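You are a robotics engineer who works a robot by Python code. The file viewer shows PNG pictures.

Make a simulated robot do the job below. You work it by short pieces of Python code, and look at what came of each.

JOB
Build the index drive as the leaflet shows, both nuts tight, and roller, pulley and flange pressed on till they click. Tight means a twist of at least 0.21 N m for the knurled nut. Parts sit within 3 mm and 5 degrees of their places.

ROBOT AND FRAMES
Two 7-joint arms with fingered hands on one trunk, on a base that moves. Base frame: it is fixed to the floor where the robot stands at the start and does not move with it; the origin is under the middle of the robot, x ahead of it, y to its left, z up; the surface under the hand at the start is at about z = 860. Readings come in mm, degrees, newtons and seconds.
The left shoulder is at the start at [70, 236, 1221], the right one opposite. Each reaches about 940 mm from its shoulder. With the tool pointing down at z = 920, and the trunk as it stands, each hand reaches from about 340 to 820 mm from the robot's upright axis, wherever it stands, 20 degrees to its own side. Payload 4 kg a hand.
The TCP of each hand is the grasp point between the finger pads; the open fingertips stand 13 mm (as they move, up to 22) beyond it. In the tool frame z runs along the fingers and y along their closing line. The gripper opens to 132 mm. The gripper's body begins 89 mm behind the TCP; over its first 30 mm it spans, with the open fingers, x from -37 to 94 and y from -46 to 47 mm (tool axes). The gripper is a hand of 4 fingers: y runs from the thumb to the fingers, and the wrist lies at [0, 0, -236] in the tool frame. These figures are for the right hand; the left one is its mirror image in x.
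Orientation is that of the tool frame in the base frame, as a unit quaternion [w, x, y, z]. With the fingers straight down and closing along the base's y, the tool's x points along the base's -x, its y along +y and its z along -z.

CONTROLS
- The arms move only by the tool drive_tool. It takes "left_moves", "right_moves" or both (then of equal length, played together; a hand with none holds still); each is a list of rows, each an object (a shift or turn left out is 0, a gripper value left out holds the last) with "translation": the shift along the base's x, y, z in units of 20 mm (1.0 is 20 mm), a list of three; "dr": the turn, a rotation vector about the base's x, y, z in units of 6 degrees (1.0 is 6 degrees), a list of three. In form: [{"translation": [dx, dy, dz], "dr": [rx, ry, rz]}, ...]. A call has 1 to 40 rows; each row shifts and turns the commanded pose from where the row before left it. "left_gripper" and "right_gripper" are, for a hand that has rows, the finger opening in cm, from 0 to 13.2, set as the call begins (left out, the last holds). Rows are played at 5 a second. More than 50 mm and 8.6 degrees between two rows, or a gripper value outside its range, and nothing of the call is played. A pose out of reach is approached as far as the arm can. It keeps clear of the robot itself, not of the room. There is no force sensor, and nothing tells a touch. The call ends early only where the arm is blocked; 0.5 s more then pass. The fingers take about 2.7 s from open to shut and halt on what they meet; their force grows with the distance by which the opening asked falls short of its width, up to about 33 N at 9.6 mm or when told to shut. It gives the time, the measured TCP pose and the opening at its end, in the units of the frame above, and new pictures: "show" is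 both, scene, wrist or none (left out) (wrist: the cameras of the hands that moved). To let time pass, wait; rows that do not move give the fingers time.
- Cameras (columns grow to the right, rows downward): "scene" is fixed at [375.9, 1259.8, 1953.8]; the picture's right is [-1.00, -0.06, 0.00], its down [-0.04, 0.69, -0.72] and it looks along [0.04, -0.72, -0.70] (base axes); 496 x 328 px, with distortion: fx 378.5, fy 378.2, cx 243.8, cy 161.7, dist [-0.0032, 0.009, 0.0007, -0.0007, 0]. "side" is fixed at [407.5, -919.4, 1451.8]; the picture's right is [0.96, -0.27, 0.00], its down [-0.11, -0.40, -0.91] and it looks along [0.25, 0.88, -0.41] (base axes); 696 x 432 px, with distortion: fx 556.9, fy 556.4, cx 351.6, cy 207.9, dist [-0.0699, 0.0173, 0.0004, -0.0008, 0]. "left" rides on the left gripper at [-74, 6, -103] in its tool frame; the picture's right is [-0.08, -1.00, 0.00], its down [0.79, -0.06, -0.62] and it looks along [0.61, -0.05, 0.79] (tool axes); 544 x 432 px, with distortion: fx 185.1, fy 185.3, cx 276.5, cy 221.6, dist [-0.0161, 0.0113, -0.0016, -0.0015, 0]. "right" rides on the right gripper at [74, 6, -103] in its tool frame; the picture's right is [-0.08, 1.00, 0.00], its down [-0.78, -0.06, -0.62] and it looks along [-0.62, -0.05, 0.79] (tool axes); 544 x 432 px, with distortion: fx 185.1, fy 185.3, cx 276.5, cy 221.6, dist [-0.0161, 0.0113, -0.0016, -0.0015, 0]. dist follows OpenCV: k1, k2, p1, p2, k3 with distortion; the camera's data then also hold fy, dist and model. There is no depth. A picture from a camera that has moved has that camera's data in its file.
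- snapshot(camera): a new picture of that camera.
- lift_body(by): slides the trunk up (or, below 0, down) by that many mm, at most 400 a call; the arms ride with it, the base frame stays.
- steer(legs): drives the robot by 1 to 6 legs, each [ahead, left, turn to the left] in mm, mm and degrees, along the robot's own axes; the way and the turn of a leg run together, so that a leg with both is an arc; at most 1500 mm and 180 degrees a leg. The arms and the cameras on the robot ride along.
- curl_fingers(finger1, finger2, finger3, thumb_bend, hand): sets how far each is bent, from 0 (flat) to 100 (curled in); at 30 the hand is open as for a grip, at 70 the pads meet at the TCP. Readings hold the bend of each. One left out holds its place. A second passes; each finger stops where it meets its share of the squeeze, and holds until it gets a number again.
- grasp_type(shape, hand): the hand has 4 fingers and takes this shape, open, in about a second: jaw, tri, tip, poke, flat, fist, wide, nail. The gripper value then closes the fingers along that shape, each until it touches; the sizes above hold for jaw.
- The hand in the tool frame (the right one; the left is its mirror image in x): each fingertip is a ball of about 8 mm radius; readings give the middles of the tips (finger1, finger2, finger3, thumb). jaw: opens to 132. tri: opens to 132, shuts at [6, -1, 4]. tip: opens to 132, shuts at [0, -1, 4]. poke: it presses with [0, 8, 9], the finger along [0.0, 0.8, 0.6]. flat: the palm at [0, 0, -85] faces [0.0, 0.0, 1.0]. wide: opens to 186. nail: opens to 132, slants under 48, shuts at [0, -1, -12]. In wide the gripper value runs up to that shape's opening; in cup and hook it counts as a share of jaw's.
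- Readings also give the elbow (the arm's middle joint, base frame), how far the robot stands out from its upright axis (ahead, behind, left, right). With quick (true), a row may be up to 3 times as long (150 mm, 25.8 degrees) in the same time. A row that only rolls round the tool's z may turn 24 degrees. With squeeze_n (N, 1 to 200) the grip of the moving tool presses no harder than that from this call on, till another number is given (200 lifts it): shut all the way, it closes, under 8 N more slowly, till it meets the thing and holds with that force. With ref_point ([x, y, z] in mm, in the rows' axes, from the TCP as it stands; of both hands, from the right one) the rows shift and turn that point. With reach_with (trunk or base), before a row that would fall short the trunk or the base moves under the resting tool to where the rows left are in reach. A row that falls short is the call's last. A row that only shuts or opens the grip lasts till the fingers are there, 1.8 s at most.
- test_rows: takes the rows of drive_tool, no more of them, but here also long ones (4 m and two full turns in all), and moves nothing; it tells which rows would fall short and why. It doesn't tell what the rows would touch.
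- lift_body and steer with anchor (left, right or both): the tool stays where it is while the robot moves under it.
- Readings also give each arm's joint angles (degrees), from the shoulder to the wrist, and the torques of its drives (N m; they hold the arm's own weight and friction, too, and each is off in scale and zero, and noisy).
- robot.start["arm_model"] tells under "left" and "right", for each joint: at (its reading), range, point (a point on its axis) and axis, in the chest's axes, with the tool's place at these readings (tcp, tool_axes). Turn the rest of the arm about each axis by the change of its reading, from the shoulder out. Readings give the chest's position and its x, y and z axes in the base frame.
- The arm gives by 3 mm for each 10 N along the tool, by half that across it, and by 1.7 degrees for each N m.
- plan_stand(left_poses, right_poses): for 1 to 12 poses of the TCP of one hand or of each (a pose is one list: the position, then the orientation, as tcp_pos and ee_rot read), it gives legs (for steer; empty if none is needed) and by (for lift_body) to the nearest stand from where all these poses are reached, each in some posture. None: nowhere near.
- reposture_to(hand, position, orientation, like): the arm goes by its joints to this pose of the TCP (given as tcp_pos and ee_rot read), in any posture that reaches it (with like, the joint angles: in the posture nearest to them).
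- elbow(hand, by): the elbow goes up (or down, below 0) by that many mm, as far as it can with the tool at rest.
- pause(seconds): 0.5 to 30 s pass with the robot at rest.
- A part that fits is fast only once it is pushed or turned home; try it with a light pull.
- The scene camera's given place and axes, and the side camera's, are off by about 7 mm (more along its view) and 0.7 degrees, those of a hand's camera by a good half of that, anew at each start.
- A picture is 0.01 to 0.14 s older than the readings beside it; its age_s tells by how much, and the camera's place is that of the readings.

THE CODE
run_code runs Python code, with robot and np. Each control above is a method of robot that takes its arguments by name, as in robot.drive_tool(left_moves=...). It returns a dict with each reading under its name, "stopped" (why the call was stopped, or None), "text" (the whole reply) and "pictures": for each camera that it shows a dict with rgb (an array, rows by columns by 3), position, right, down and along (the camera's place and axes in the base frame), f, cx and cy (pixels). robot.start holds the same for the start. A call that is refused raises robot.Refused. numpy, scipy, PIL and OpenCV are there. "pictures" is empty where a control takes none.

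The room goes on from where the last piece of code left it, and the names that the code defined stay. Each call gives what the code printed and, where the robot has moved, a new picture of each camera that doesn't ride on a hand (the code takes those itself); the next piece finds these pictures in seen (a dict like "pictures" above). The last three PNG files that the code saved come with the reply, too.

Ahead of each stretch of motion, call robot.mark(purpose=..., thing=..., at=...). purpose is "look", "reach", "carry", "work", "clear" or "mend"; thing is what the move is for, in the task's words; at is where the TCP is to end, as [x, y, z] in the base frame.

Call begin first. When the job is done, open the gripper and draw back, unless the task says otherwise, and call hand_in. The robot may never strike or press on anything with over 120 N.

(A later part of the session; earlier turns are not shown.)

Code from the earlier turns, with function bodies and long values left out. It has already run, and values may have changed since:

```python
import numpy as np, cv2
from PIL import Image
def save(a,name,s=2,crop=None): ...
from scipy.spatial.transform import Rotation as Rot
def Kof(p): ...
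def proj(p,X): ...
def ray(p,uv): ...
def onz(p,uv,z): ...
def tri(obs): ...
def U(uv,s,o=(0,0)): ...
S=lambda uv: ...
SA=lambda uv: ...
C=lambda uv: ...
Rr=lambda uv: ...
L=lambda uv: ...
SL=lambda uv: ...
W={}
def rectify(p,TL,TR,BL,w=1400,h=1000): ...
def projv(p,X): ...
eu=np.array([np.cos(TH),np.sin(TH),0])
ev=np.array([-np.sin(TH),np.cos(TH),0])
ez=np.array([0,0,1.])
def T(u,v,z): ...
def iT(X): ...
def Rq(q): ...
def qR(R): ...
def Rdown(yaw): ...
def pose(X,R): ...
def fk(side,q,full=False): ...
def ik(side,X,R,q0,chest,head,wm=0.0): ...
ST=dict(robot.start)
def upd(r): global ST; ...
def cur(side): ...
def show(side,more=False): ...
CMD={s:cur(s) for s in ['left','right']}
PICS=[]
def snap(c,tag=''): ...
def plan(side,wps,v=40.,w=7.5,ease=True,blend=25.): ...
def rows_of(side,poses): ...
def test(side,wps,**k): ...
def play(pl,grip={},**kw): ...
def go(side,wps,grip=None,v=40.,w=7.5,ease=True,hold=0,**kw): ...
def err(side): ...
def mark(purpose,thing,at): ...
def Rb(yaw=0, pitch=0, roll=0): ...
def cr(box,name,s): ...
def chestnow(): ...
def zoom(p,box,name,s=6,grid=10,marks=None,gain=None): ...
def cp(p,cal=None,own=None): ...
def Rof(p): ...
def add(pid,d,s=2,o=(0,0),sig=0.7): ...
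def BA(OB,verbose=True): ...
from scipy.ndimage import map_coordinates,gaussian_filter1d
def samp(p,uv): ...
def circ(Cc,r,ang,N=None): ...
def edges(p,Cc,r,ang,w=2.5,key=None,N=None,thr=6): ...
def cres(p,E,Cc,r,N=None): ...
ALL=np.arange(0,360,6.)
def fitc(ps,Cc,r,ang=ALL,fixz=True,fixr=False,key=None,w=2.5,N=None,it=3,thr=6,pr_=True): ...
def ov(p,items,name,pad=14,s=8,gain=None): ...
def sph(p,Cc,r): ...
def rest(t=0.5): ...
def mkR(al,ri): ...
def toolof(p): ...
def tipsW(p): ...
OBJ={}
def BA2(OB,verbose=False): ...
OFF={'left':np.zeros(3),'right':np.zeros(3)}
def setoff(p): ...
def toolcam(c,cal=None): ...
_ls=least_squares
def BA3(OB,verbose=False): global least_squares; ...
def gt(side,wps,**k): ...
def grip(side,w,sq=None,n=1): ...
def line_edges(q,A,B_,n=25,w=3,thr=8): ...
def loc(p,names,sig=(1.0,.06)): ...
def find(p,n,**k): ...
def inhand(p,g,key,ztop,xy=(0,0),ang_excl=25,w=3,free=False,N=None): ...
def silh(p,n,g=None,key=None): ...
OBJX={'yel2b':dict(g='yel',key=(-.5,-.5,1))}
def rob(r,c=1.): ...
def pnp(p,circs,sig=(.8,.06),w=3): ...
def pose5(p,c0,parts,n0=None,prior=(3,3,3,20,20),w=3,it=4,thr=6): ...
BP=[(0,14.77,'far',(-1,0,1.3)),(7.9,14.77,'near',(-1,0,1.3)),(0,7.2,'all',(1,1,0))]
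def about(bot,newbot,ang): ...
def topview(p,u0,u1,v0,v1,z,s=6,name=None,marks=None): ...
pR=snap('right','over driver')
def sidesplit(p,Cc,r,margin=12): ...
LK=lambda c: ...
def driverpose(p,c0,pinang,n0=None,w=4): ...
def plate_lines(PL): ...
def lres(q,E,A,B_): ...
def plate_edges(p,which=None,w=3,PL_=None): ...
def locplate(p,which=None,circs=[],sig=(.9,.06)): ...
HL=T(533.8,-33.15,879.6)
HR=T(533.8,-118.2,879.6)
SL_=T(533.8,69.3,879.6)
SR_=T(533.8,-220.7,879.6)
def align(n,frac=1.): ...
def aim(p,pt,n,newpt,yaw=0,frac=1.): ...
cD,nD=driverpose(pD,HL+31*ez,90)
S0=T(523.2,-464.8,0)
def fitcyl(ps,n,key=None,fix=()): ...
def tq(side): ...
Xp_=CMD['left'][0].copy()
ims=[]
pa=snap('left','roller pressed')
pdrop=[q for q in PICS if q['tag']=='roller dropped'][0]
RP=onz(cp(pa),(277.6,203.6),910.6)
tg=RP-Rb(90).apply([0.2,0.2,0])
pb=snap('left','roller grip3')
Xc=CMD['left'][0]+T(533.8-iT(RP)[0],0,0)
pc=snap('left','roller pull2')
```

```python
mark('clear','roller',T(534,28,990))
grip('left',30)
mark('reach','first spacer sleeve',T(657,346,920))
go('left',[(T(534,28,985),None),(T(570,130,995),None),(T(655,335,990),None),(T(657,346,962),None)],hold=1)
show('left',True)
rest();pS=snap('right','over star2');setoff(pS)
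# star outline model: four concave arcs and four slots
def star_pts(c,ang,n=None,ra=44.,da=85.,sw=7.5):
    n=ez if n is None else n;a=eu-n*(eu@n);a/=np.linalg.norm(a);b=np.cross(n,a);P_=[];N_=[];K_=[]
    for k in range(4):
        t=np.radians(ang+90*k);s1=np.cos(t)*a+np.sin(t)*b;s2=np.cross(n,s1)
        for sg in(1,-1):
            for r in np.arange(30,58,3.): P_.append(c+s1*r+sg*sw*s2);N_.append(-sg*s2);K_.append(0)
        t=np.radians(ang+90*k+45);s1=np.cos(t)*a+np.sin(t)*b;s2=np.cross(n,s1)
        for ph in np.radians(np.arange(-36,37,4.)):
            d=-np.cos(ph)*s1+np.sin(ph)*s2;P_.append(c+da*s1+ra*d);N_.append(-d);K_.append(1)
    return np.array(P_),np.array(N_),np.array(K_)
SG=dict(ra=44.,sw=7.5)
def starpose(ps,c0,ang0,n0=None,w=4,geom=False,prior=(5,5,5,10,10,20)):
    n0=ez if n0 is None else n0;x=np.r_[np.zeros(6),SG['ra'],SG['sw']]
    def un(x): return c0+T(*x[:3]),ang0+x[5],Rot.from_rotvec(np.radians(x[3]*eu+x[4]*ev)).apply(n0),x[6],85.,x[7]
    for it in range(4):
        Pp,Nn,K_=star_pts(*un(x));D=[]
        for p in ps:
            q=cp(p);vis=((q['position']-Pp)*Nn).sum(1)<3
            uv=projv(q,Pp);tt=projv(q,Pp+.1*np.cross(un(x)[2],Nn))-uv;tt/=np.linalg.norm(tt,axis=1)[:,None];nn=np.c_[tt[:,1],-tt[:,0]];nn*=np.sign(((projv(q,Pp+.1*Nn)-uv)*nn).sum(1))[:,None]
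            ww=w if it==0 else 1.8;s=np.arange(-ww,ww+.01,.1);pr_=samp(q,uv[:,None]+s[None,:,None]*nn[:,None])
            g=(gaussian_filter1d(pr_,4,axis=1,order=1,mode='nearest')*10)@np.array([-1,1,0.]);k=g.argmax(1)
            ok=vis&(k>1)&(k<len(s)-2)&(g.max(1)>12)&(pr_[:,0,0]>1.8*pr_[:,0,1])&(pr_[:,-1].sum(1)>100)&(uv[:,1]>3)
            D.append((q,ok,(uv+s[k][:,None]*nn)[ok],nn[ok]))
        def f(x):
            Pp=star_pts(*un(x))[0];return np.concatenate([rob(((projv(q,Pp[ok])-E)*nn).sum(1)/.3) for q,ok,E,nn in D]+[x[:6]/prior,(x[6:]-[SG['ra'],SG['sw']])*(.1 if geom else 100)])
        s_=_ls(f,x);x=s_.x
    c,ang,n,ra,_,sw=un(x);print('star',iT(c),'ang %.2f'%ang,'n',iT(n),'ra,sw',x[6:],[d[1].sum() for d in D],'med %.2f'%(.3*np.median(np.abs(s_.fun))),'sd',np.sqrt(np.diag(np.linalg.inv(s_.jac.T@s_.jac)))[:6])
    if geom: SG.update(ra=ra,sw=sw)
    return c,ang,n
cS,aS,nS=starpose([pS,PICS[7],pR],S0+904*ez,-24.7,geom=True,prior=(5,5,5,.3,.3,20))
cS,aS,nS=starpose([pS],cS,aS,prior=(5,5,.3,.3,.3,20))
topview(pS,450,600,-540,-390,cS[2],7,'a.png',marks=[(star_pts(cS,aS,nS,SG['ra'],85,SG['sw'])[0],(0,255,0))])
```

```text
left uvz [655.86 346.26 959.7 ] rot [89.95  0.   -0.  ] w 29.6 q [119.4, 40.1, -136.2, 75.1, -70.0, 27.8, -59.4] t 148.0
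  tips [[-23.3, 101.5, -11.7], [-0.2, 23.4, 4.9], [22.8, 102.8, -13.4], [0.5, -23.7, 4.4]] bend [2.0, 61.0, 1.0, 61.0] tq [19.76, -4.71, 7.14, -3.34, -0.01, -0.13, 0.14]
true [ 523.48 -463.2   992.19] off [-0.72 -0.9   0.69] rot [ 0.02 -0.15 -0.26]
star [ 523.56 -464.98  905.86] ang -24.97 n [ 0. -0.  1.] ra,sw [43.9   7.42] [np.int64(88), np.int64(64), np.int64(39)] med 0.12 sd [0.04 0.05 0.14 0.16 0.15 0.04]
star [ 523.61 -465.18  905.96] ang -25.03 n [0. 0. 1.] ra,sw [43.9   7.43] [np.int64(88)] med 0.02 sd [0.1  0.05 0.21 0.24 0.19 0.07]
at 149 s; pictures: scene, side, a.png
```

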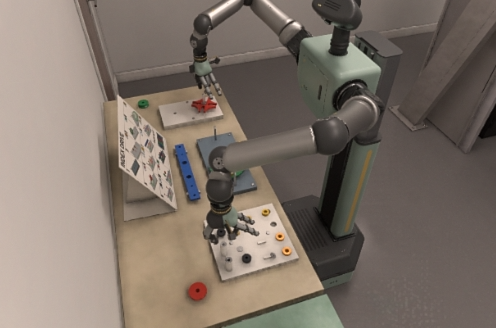

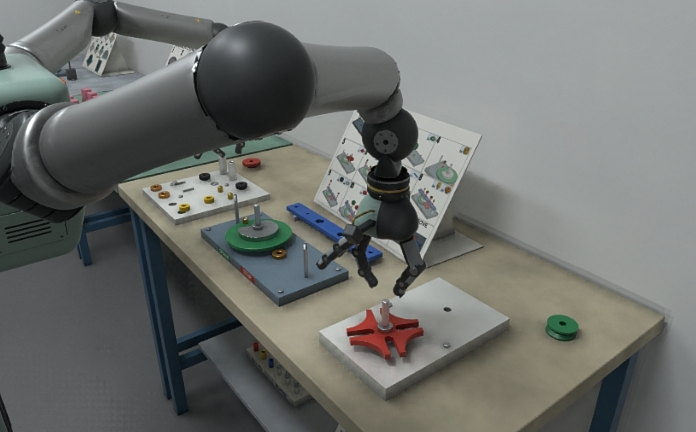

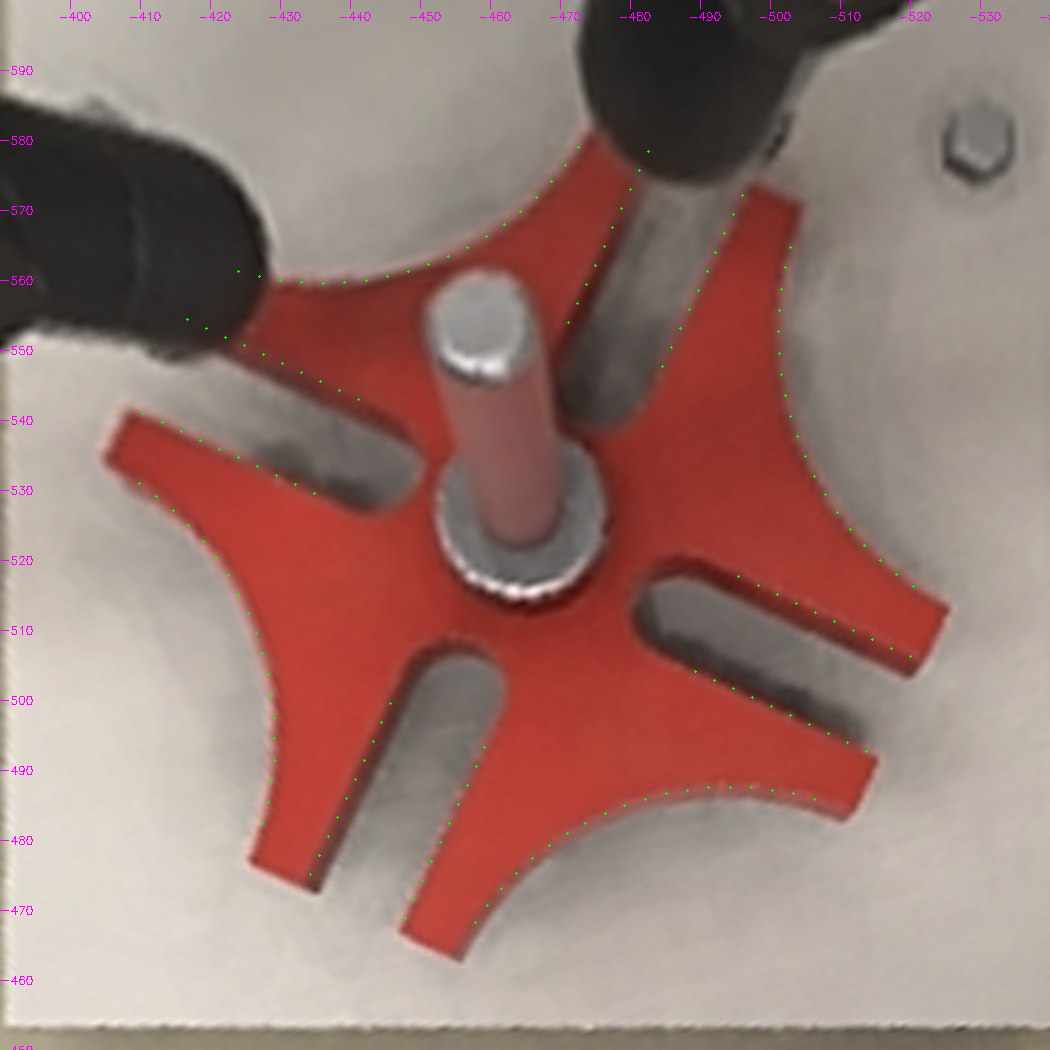

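```python
S0=np.r_[cS[:2],0];Rs=Rb(20.3)
mark('reach','star wheel',S0+942*ez)
tg=S0+942*ez-Rs.apply([0.2,-0.3,0]);OFF['right']=OFF['right']+T(0.2,0,-0.3)
gt('right',[(tg+28*ez,None),(tg,None)],v=14,hold=2)
pa=snap('right','star pre');c,a,n=starpose([pa],cS,aS,prior=(5,5,1,.3,.3,20));X,R=toolof(pa);e=R.inv().apply(c-X);print('in tool',e)
if abs(e[0]-0.2)>0.7 or abs(e[1]+0.3)>1.5:
    go('right',[(CMD['right'][0]+R.apply([e[0]-0.2,e[1]+0.3,0]),None)],hold=1);print('corrected')
grip('right',0,24);rest(0.6);show('right',True)
mark('carry','star wheel',HR+67*ez)
X=CMD['right'][0]
play({'right':[(X+T(0,0,z),Rs) for z in (2,5,10,18,30,30)]})
pb=snap('right','star lift');X,R=toolof(pb);c,a,n=starpose([pb],X+R.apply([0.2,-0.5,36]),aS);print('in tool',R.inv().apply(c-X))
zoom(pb,(180,80,400,260),'a.png',5)
```

```text
star [ 523.09 -465.31  906.43] ang -25.02 n [-0. -0.  1.] ra,sw [43.9   7.43] [np.int64(61)] med 0.02 sd [0.13 0.08 0.2  0.21 0.16 0.08]
in tool [-0.33 -0.49 35.94]
right uvz [ 524.4  -464.14  941.2 ] rot [20.07 -0.21  0.08] w 6.8 q [132.2, 61.8, -139.9, 108.7, -73.1, 13.7, 20.9] t 152.5
  tips [[23.2, 80.9, 1.0], [-0.3, 11.6, 5.0], [-22.4, 81.2, 2.1], [-0.2, -11.7, 4.5]] bend [23.0, 68.0, 23.0, 69.0] tq [14.62, -8.95, 7.43, -2.23, 0.04, 0.04, 0.14]
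star [ 525.73 -465.88  936.68] ang -24.88 n [-0.01  0.05  1.  ] ra,sw [43.9   7.43] [np.int64(60)] med 0.02 sd [0.13 0.1  0.19 0.35 0.26 0.09]
in tool [-0.89 -0.49 35.59]
at 154 s; pictures: scene, side, a.png
```

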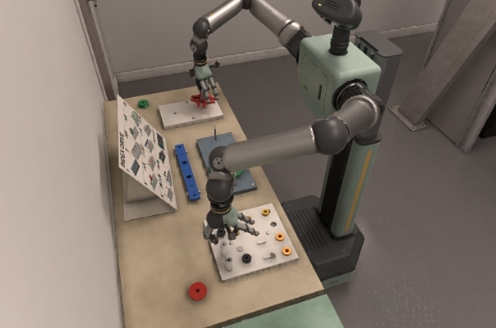

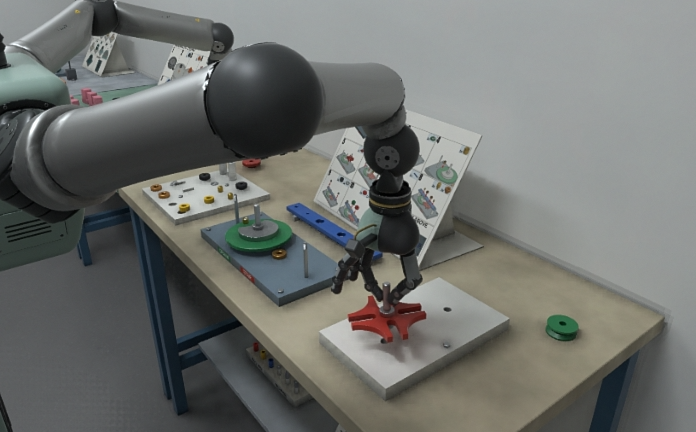

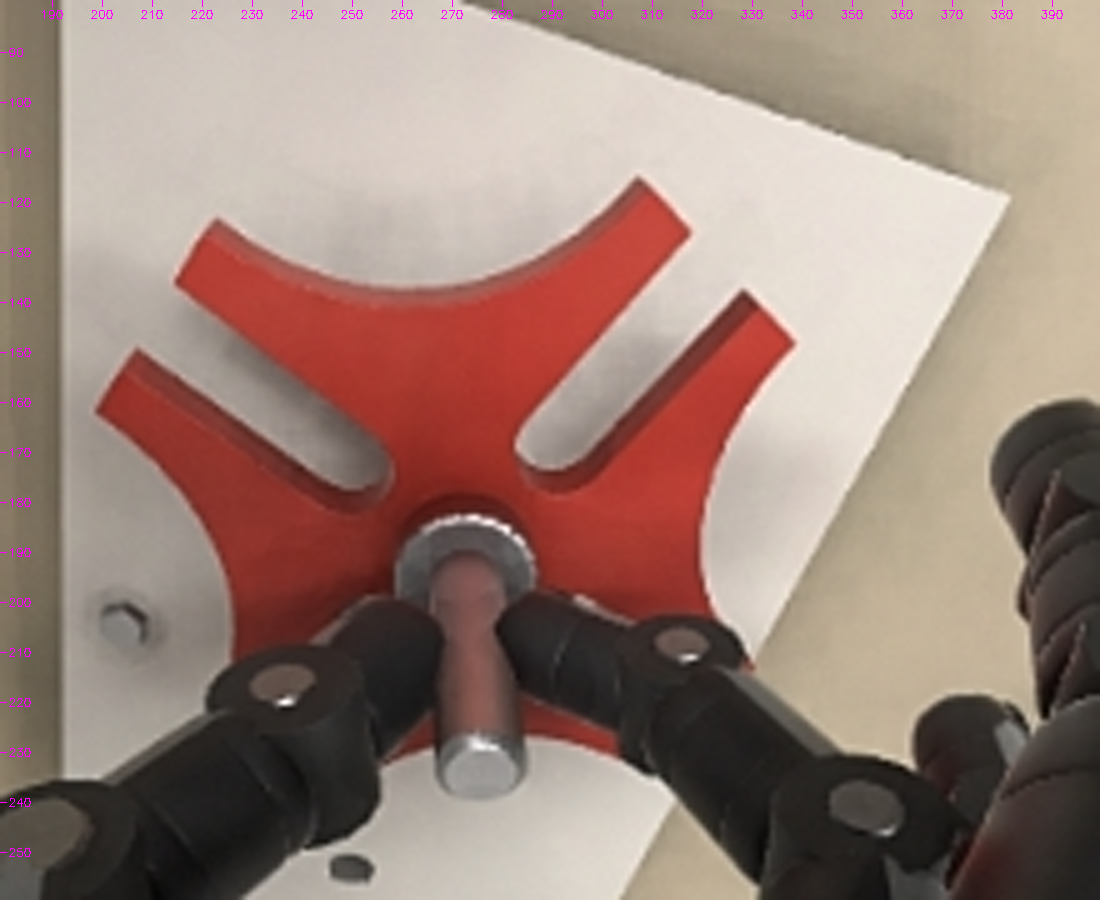

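```python
setoff(pb);OFF['right']=T(-0.8,-1.5,0.8)
Xc,Rc=aim(pb,c-40*n,n,HR+24*ez,yaw=-45-a)
go('right',[(T(524,-450,1020),None),(T(528,-330,1046),Rc),(Xc*[1,1,0]+1043*ez+T(0,-25,0),None),(Xc*[1,1,0]+1015*ez,None),(Xc,None)],v=28,hold=2)
pa=snap('right','star hover');locplate(pa);X,R=toolof(pa)
c,a,n=starpose([pa],X+R.apply([-0.9,-0.5,35.8]),-45);print('in tool',R.inv().apply(c-X),'end',iT(c-40*n))
zoom(pa,(150,70,400,270),'a.png',5,marks=[(projv(cp(pa),star_pts(c,a,n,SG['ra'],85,SG['sw'])[0]),(0,255,0)),(projv(cp(pa),circ(cD,43.06,ALL)),(0,0,255)),(projv(cp(pa),circ(W['bR'],14.8,ALL)),(0,255,255))])
```

```text
true [ 524.56 -465.77  972.26] off [ 0.34 -1.85  0.65] rot [ 0.07 -0.27 -0.22]
own [ 1.13 -0.23 -0.48] [-0.02  0.   -0.06] {'front': (70, np.float64(-0.01)), 'back': (12, np.float64(-0.09)), 'left': (31, np.float64(-0.05)), 'right': (29, np.float64(0.0))}
true [ 534.56 -119.43  978.84] off [ 1.19 -1.48  0.48] rot [-0.08 -0.24 -0.02]
star [ 535.91 -118.71  943.4 ] ang -44.68 n [0.01 0.02 1.  ] ra,sw [43.9   7.43] [np.int64(56)] med 0.03 sd [0.15 0.1  0.2  0.4  0.2  0.09]
in tool [-1.03 -0.98 35.45] end [ 535.38 -119.55  903.41]
at 158 s; pictures: scene, side, a.png
```

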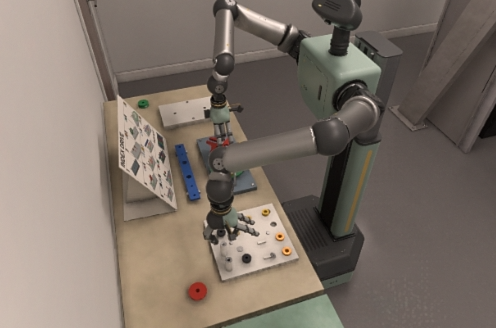

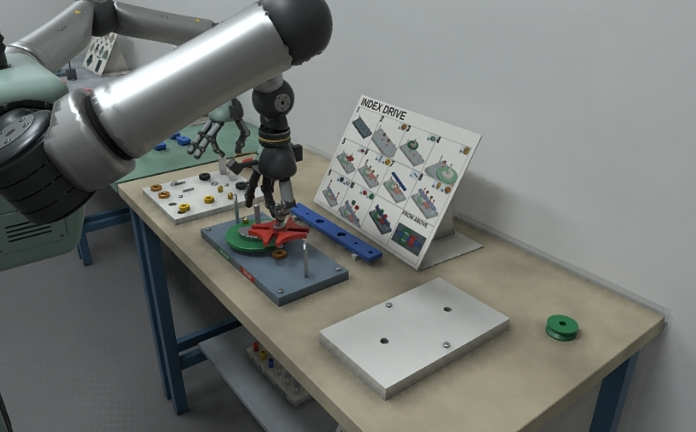

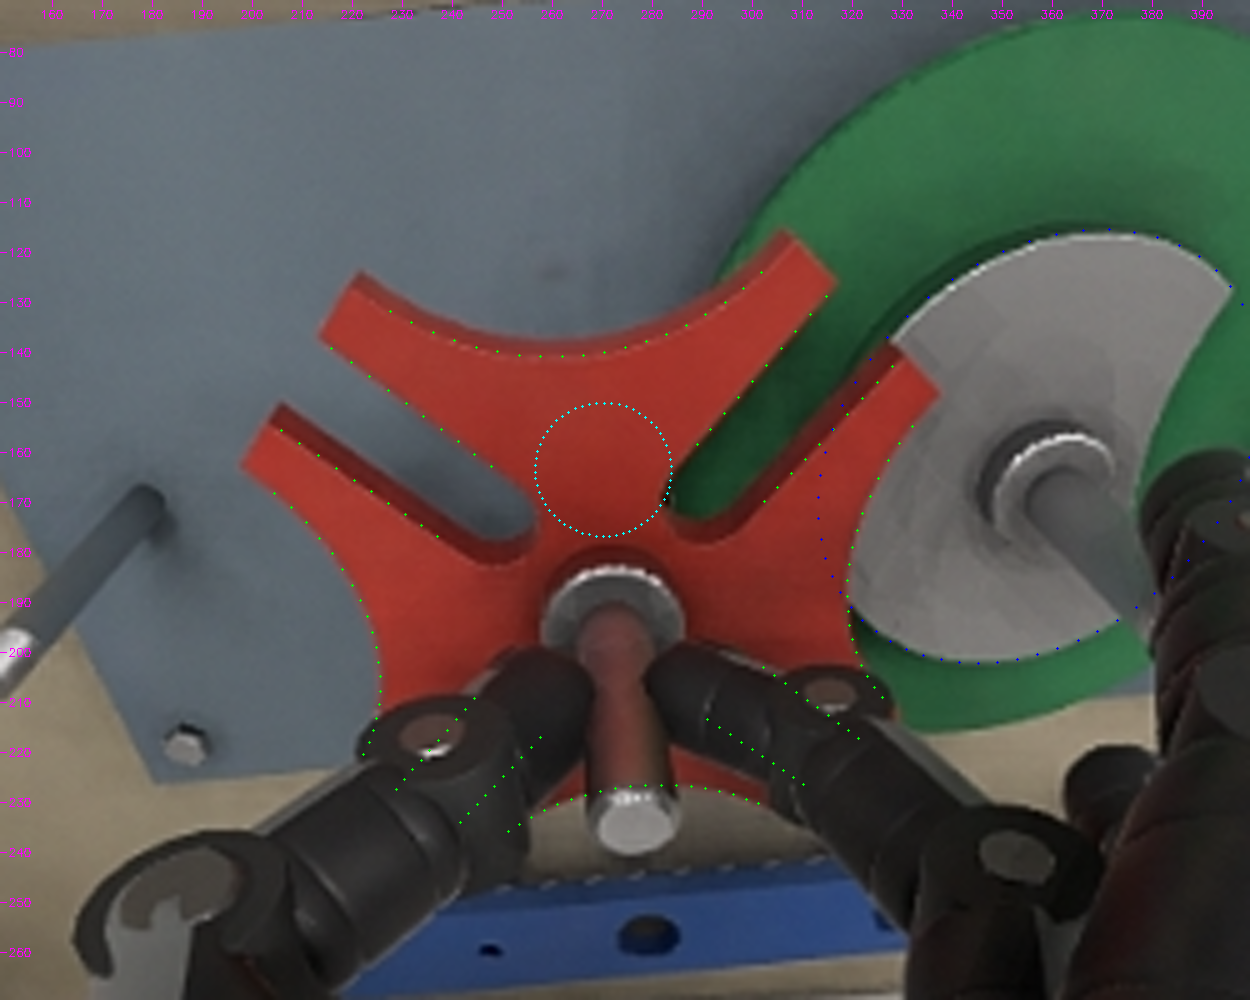

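```python
import inspect
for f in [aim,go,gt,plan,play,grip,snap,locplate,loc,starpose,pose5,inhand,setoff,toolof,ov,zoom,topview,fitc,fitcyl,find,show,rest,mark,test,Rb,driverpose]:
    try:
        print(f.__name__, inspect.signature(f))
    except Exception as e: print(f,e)
print(CMD, OFF)
print(c,a,n)
print(iT(toolof(pa)[0]))
print(OBJ.keys())
print(BP)
show('right'); show('left')
```

```text
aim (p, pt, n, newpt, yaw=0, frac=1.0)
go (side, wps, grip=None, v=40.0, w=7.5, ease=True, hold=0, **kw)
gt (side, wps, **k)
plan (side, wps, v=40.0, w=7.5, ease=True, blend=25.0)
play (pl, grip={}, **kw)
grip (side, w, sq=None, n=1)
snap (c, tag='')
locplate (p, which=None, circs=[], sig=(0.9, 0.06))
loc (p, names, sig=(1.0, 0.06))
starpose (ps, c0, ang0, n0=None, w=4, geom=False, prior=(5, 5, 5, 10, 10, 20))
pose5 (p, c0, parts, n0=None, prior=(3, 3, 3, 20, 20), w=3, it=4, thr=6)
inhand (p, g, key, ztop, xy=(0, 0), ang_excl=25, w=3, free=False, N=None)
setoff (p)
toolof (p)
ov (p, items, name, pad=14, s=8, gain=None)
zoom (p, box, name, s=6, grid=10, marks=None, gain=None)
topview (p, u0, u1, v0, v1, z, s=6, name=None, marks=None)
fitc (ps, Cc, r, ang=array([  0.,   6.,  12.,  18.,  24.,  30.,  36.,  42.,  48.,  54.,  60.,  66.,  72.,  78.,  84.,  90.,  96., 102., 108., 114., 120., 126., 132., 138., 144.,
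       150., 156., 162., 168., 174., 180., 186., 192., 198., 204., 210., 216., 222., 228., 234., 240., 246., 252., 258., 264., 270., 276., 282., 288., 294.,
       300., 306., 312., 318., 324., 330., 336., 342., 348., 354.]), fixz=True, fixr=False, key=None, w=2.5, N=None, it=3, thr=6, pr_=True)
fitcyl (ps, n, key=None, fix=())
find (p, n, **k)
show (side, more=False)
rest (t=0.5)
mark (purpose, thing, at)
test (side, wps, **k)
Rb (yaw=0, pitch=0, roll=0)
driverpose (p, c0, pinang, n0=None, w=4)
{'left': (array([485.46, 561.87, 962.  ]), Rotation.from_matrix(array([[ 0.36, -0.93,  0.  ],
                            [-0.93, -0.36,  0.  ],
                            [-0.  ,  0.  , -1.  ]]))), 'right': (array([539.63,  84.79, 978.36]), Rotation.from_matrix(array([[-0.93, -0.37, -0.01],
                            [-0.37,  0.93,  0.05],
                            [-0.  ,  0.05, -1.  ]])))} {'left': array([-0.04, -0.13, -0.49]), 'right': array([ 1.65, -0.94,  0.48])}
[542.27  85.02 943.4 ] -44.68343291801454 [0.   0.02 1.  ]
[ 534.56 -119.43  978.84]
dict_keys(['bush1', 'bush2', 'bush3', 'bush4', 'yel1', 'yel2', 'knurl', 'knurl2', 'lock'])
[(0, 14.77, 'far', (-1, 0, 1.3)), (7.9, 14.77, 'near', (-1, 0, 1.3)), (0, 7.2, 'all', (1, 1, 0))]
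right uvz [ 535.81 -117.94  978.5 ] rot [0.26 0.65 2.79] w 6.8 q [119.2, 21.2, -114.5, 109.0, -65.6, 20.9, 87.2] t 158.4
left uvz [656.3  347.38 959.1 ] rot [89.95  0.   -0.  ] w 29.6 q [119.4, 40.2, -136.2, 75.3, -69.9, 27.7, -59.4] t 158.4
at 158 s; pictures: none, as the robot has not moved
```

```python
print(HR, iT(HR), HL, SL_, SR_)
Xc,Rc=aim(pa,c-40*n,n,HR+12*ez,yaw=-45-a)
print(Xc, iT(Xc), (Rc*Rb(0).inv()).as_rotvec(degrees=True), (Rc*CMD['right'][1].inv()).as_rotvec(degrees=True), Xc-CMD['right'][0])
import dis
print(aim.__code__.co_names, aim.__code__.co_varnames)
from PIL import Image
Image.fromarray(pa['rgb']).resize((1088,864),Image.LANCZOS).save('a.png')
print(pa.keys())
```

```text
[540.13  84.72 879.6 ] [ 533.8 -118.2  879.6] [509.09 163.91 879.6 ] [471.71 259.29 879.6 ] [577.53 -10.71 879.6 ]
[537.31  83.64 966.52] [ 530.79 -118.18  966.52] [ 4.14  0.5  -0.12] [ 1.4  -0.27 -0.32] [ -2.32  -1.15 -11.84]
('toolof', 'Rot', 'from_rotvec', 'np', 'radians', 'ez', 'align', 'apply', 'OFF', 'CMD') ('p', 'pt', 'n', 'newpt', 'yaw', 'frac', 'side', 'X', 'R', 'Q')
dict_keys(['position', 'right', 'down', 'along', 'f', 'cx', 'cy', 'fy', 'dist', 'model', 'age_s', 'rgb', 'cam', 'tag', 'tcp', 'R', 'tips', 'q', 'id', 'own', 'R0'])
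at 158 s; pictures: a.png
```

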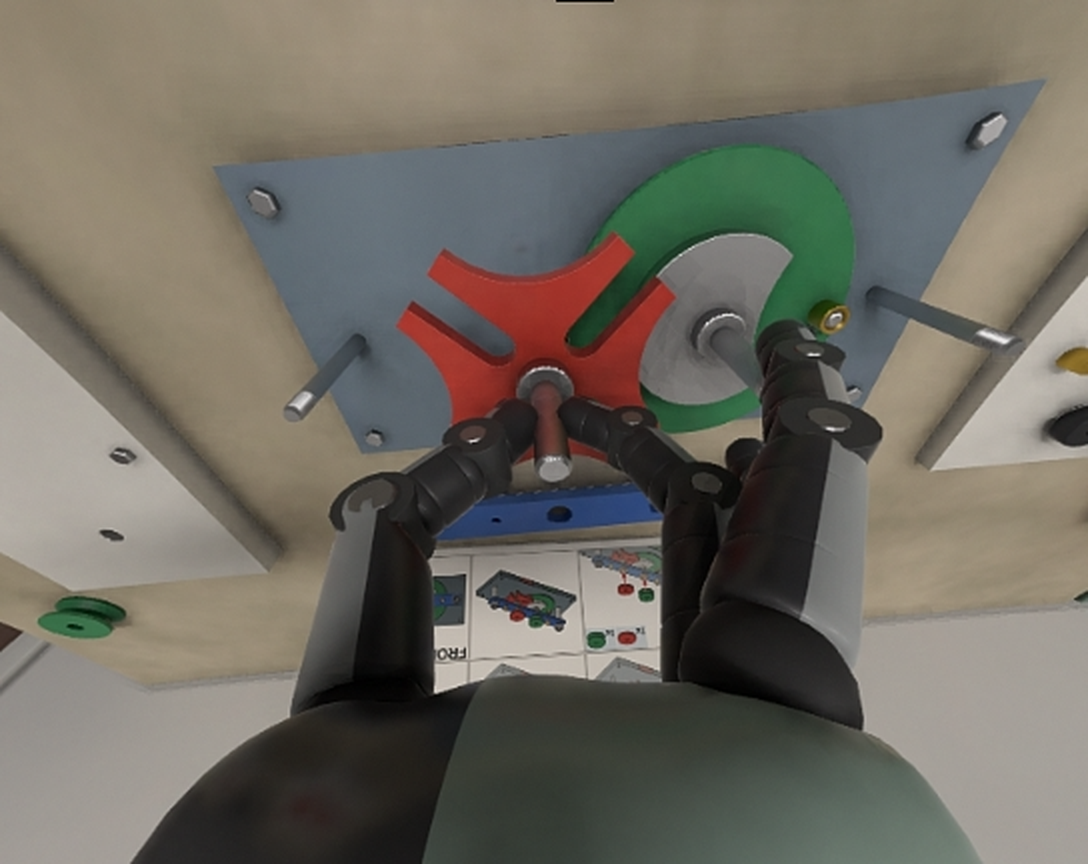

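```python
mark('carry','star wheel',HR+67.5*ez)
go('right',[(Xc,Rc)],v=10,hold=2)
pa=snap('right','star hover 2'); locplate(pa)
c,a,n=starpose([pa],HR+52*ez,-45)[:3]
print(iT(c),a,n,iT(c-40*n),OFF['right'])
```

```text
own [-0.2  -0.2  -0.06] [-0.02 -0.01 -0.06] {'front': (70, np.float64(0.11)), 'back': (7, np.float64(-0.25)), 'left': (31, np.float64(-0.07)), 'right': (30, np.float64(0.06))}
true [ 531.61 -119.86  967.33] off [ 0.83 -1.68  0.81] rot [-0.21  0.32  0.02]
star [ 532.91 -118.45  931.92] ang -44.97 n [0.02 0.   1.  ] ra,sw [43.9   7.43] [np.int64(60)] med 0.01 sd [0.14 0.09 0.19 0.39 0.2  0.09]
[ 532.91 -118.45  931.92] -44.97293508096288 [0.01 0.01 1.  ] [ 532.29 -118.48  891.92] [ 1.38 -1.26  0.81]
at 159 s; pictures: scene, side
```

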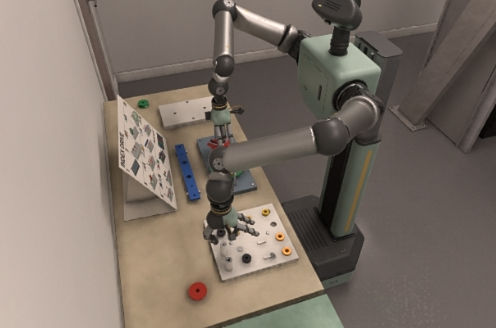

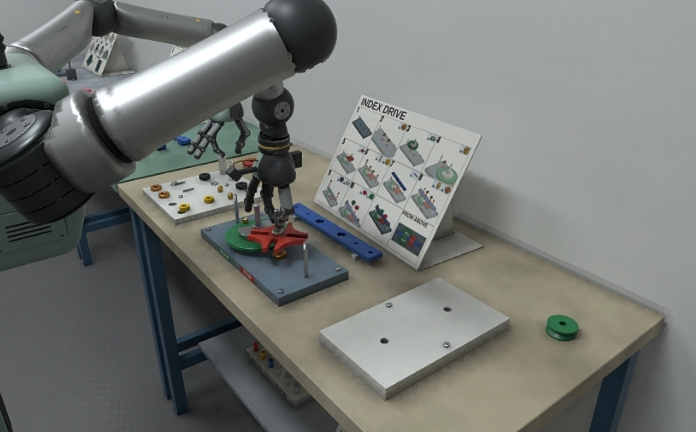

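```python
Xc,Rc=aim(pa,c-40*n,n,HR+9.5*ez,yaw=-45-a,frac=0.6)
print(iT(Xc),(Rc*CMD['right'][1].inv()).as_rotvec(degrees=True))
go('right',[(Xc,Rc)],v=6,hold=2)
pa=snap('right','star hover 3'); locplate(pa)
c,a,n=starpose([pa],HR+49.5*ez,-45)[:3]
print(iT(c),a,n,iT(c-40*n),OFF['right'])
```

```text
[ 531.59 -117.93  963.69] [ 0.22 -0.49 -0.03]
own [ 0.23 -1.18 -0.36] [-0.02 -0.04 -0.05] {'front': (70, np.float64(0.06)), 'back': (7, np.float64(-0.09)), 'left': (31, np.float64(-0.09)), 'right': (30, np.float64(0.01))}
true [ 531.36 -119.88  964.47] off [-0.23 -1.95  0.78] rot [-0.33 -0.07  0.04]
star [ 533.31 -118.63  929.04] ang -44.97 n [-0. -0.  1.] ra,sw [43.9   7.43] [np.int64(58)] med 0.01 sd [0.14 0.1  0.19 0.4  0.2  0.09]
[ 533.31 -118.63  929.04] -44.966982083792345 [-0. -0.  1.] [ 533.37 -118.62  889.04] [ 0.5  -1.9   0.78]
at 160 s; pictures: scene, side
```

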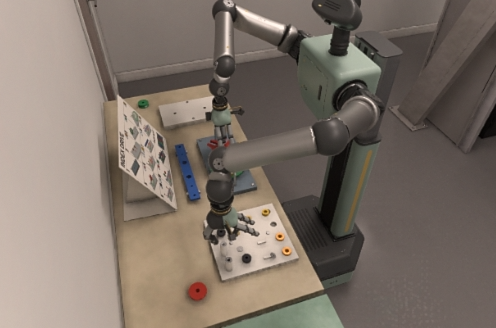

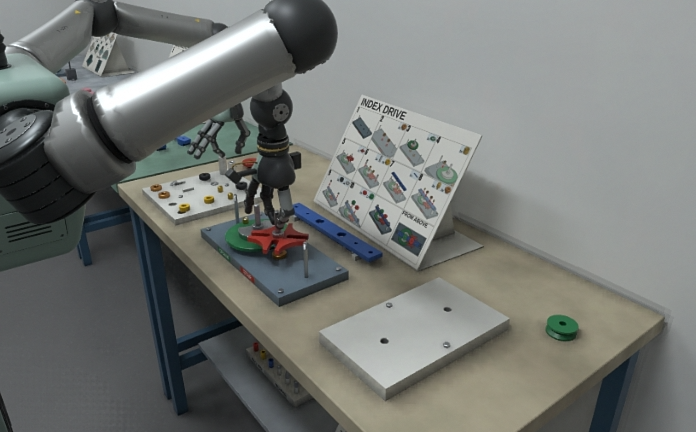

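```python
Xc,Rc=aim(pa,c-40*n,n,HR+4.3*ez,yaw=-45-a,frac=0.5)
print(iT(Xc))
go('right',[(Xc,Rc)],v=4,hold=2)
pa=snap('right','star in 4'); locplate(pa)
c,a,n=starpose([pa],HR+44.5*ez,-45)[:3]
print(iT(c),a,n,iT(c-40*n),OFF['right'])
r=fitc([pa],T(533.8,-32.6,911),43.06,ang=np.arange(170,330,4.),fixr=True)
zoom(pa,(230,90,430,260),'a.png',s=5)
```

```text
[ 532.08 -117.5   958.55]
own [ 0.1  -0.9  -0.79] [-0.01 -0.02 -0.06] {'front': (70, np.float64(0.06)), 'back': (6, np.float64(-0.64)), 'left': (29, np.float64(-0.09)), 'right': (30, np.float64(-0.01))}
true [ 531.79 -120.74  959.63] off [-0.29 -3.24  1.08] rot [-0.15  0.05  0.04]
star [ 533.71 -119.26  924.18] ang -44.99 n [-0. -0.  1.] ra,sw [43.9   7.43] [np.int64(57)] med 0.02 sd [0.14 0.1  0.19 0.4  0.2  0.09]
[ 533.71 -119.26  924.18] -44.98589193497055 [-0. -0.  1.] [ 533.77 -119.13  884.18] [ 0.91 -3.12  1.08]
  circle [534.17 -32.64 911.  ] r 43.06 n [33] med 0.20
at 161 s; pictures: scene, side, a.png
```

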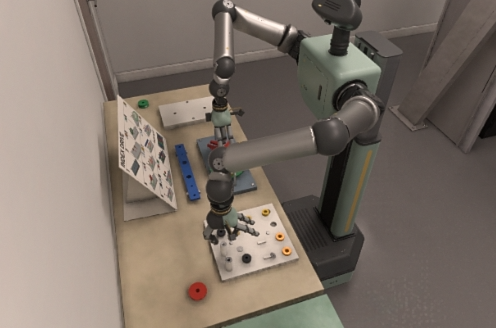

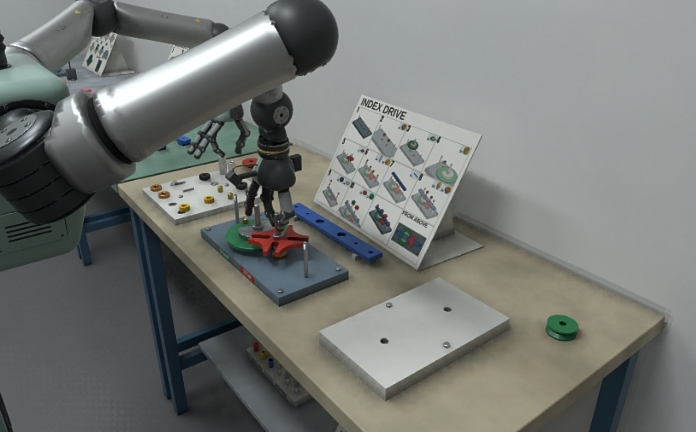

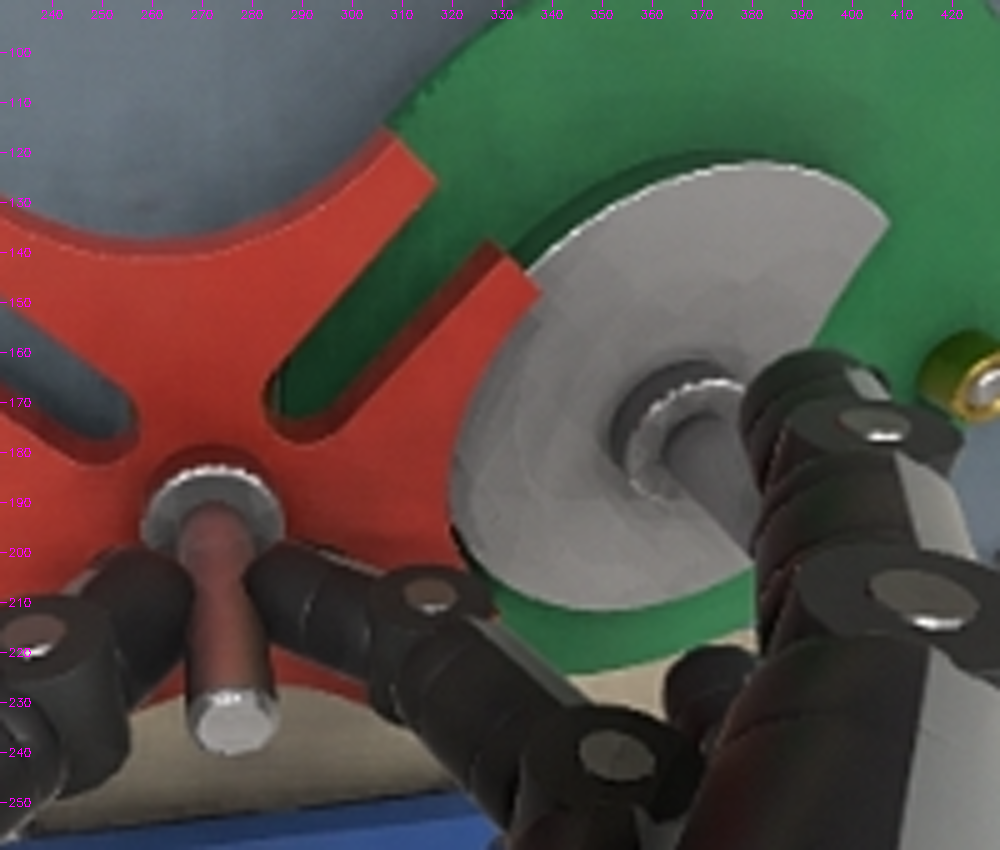

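```python
X0,R0=CMD['right']
go('right',[(X0-13.5*ez+0.3*ev,R0)],v=4,hold=2)
pa=snap('right','star seated'); locplate(pa)
c,a,n=starpose([pa],HR+32*ez,-45)[:3]
print(iT(c),a,n,iT(c-40*n),OFF['right'])
zoom(pa,(170,60,430,260),'a.png',s=4)
```

```text
own [-1.04 -0.45 -0.47] [ 0.   -0.01 -0.03] {'front': (67, np.float64(0.08)), 'back': (4, np.float64(-0.21)), 'left': (26, np.float64(-0.06)), 'right': (30, np.float64(0.03))}
true [ 531.33 -119.93  946.62] off [-0.75 -2.73  1.57] rot [-0.14 -0.08  0.03]
star [ 533.2  -118.58  911.51] ang -44.97 n [-0. -0.  1.] ra,sw [43.9   7.43] [np.int64(61)] med 0.03 sd [0.14 0.09 0.19 0.38 0.18 0.09]
[ 533.2  -118.58  911.51] -44.96957621021223 [-0. -0.  1.] [ 533.21 -118.57  871.51] [ 0.3  -2.81  1.57]
at 163 s; pictures: scene, side, a.png
```

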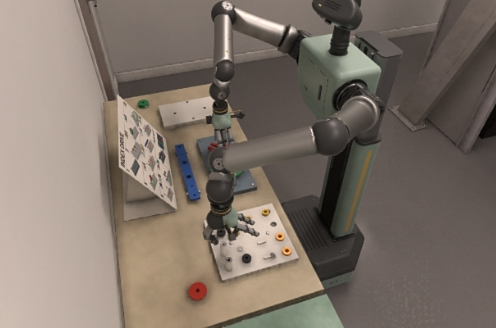

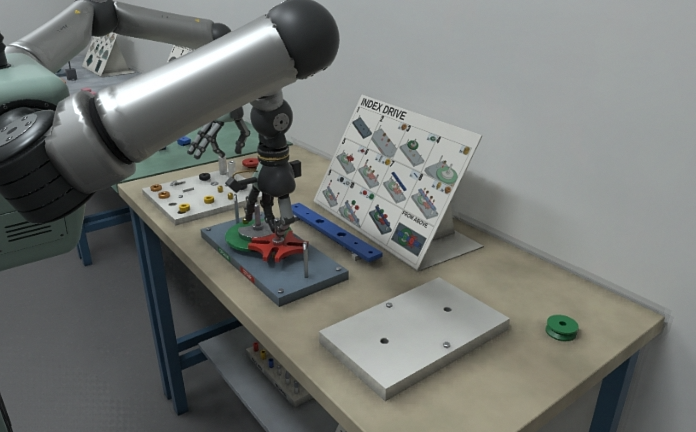

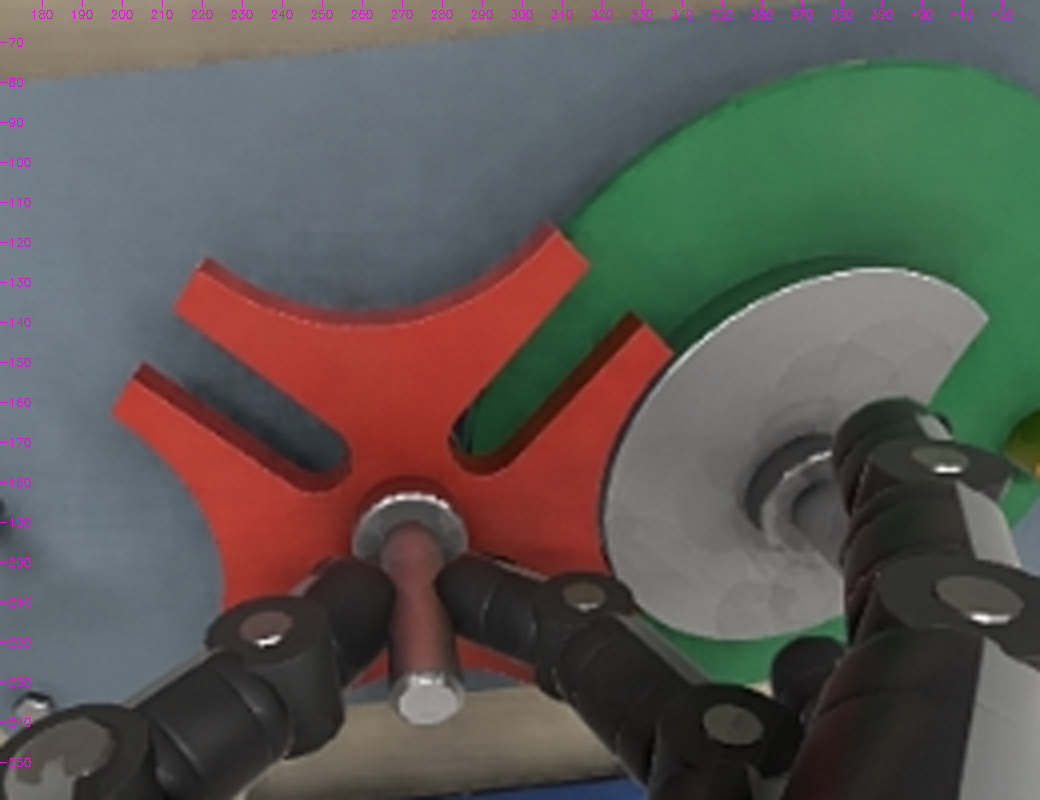

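```python
pl=snap('left','spacer1')
Image.fromarray(pl['rgb']).resize((1088,864),Image.LANCZOS).save('a.png')
print({k:(v if not hasattr(v,'keys') else dict(v)) for k,v in OBJ.items()})
print(OBJX)
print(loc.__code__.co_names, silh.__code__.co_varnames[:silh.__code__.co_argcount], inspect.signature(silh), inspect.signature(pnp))
```

```text
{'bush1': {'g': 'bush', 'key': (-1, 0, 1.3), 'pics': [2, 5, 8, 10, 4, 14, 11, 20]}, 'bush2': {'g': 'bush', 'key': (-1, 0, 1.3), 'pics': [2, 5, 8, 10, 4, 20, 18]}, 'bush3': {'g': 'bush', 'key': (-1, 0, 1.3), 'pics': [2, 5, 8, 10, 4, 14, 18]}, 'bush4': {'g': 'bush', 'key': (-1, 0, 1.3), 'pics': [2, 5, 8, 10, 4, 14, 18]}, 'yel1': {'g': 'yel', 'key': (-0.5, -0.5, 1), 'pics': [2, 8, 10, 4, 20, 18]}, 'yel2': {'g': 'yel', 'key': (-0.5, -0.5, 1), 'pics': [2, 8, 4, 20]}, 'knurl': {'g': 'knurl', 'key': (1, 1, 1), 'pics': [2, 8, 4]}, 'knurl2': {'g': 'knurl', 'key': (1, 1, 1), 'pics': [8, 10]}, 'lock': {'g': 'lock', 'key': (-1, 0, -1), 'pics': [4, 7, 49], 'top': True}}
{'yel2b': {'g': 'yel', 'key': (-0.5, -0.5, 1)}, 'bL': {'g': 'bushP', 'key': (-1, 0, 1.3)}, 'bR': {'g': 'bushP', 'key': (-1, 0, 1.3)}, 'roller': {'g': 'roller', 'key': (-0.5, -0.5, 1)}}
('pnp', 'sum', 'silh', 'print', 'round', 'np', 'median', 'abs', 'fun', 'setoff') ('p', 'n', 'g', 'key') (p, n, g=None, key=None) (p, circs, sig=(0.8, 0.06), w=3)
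at 163 s; pictures: a.png
```

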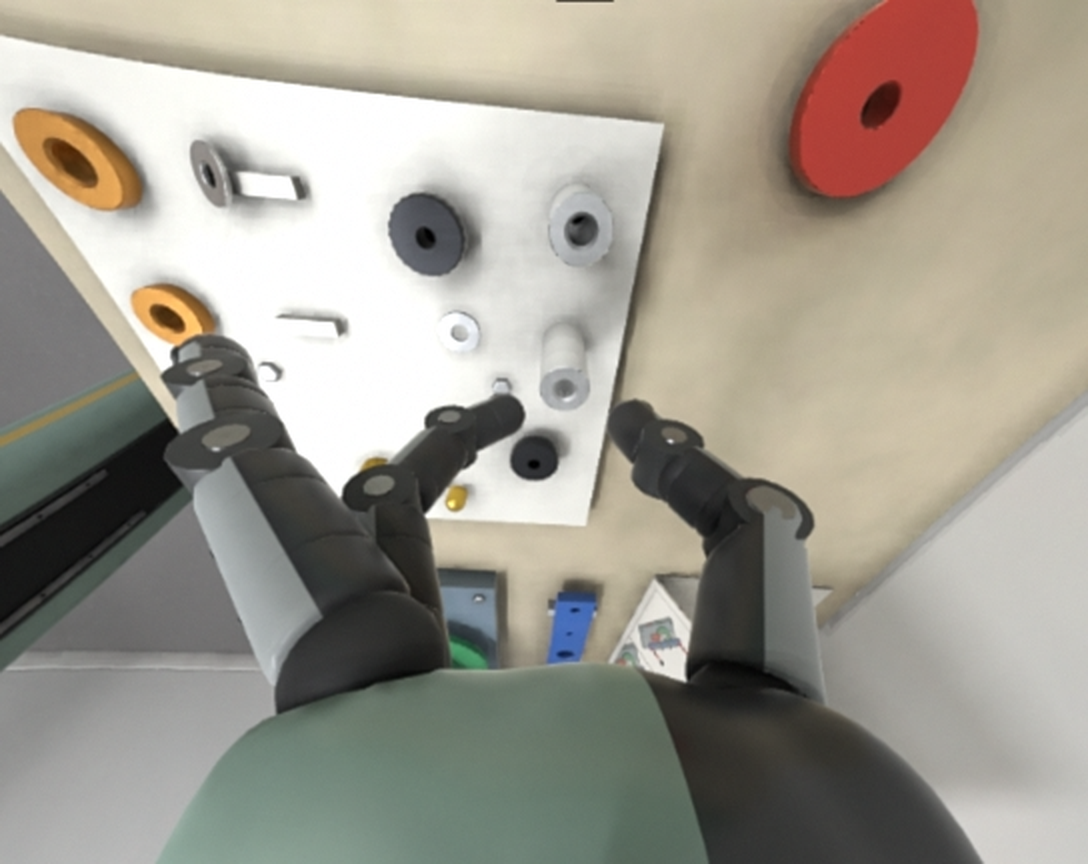

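```python
loc(pl,['bush3','bush4','knurl','knurl2'])
print(OFF['left'])
zoom(pl,(250,80,330,220),'a.png',s=7)
ov(pl,[(T(657,346,927),10),(T(657,346,875.9),10),(T(657,406,927),10),(T(657,406,875.9),10)],'b.png')
```

```text
pnp own [-0.15  0.15  0.96  0.01 -0.01  0.09] med 0.14
true [656.77 348.06 959.54] off [-0.23  2.06 -2.46] rot [-0.06 -0.   -0.1 ]
[-0.97  1.83 -2.46]
at 163 s; pictures: a.png, b.png
```

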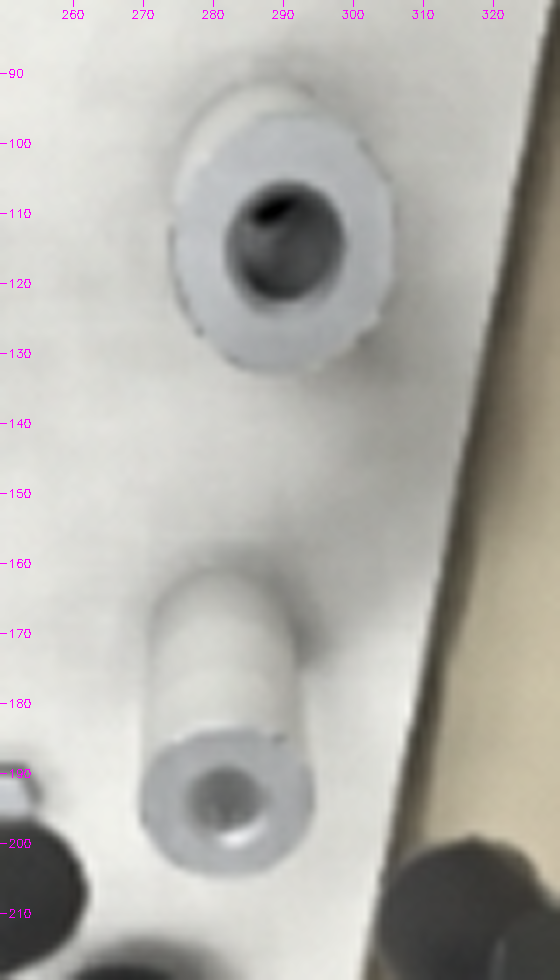

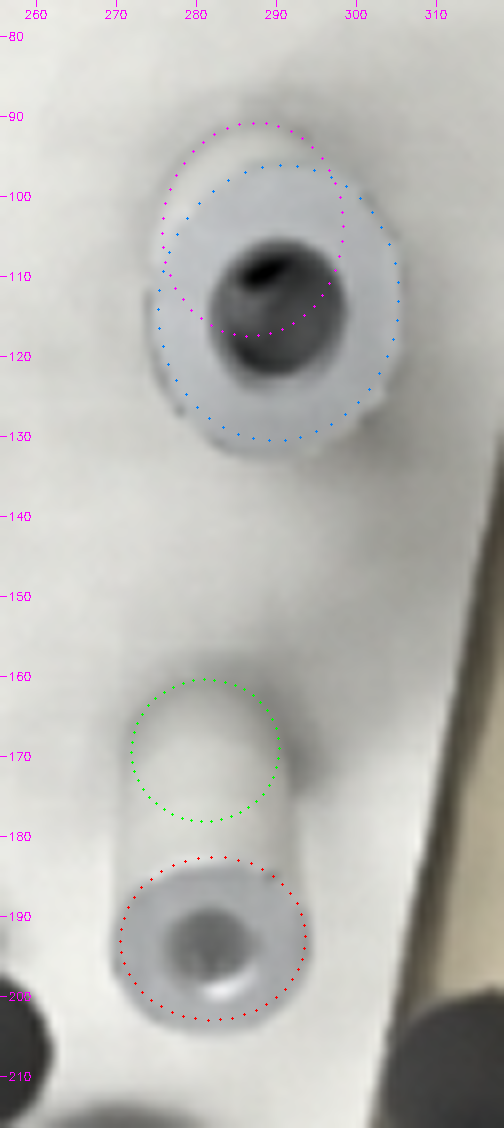

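```python
for z in (927,928.5,930):
    for v in (346,406):
        r=fitc([pl],T(657,v,z),10.4,key=(1,1,0),thr=3)
print(r)
r=fitc([pl],T(657,406,928.5),4.8,key=(1,1,0),thr=3)
r=fitc([pl],T(657,406,875.9),10.4,ang=np.arange(80,200,6.),key=(1,1,0),fixr=True,thr=2)
r=fitc([pl],T(657,346,875.9),10.4,ang=np.arange(30,170,6.),key=(1,1,0),fixr=True,thr=2)
```

```text
circle [656.9  344.71 927.  ] r 10.91 n [60] med 0.13
  circle [657.35 405.22 927.  ] r 11.27 n [54] med 0.42
  circle [656.8  345.58 928.5 ] r 10.80 n [60] med 0.11
  circle [657.43 405.16 928.5 ] r 11.31 n [56] med 0.45
  circle [656.68 346.48 930.  ] r 10.71 n [60] med 0.11
  circle [657.27 405.43 930.  ] r 11.18 n [55] med 0.46
(array([464.03, 617.3 , 930.  ]), np.float64(11.183074248886713))
  circle [656.99 406.28 928.5 ] r 4.99 n [60] med 0.25
  circle [656.28 406.04 875.9 ] r 10.40 n [19] med 0.24
  circle [656.8  346.51 875.9 ] r 10.40 n [24] med 0.52
at 163 s; pictures: none, as the robot has not moved
```

```python
WR=T(630,-420,1030)
mark('clear','star wheel',WR)
X0,R0=CMD['right']
wps=[(X0+48*ez,R0),(T(560,-200,1030),Rb(25)),(WR,Rb(90))]
print(test('right',wps))
grip('right',28)
go('right',[(X0+42*ez,R0)],v=20)
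pa=snap('right','star released'); locplate(pa)
c,a,n=starpose([pa],HR+32*ez,-45)[:3]
print(iT(c),a,n)
go('right',[(T(545,-170,1025),Rb(10)),(WR,Rb(90))],v=40)
show('right')
zoom(pa,(150,40,450,300),'a.png',s=3)
```

```text
every row is in reach
right fingertips at the last pose, as now bent (base frame): [[698.0, -233.0, 1031.0], [732.0, -170.0, 1026.0], [668.0, -198.0, 1033.0], [748.0, -155.0, 1026.0]]
None
own [-0.57 -0.05 -0.84] [ 0.   -0.01 -0.02] {'front': (70, np.float64(0.05)), 'back': (32, np.float64(-0.09)), 'left': (29, np.float64(-0.1)), 'right': (30, np.float64(0.02))}
true [ 531.43 -120.17  988.76] off [-0.65 -2.97  1.71] rot [-0.17 -0.02  0.08]
star [ 533.24 -118.38  912.04] ang -44.90 n [ 0. -0.  1.] ra,sw [43.9   7.43] [np.int64(82)] med 0.01 sd [0.14 0.06 0.27 0.43 0.21 0.1 ]
[ 533.24 -118.38  912.04] -44.90454741087705 [0. 0. 1.]
right uvz [ 630.38 -422.54 1029.1 ] rot [89.92  0.1  -0.08] w 29.3 q [131.0, 34.0, -144.6, 80.7, -71.6, 39.5, -75.7] t 170.1
at 170 s; pictures: scene, side, a.png
```

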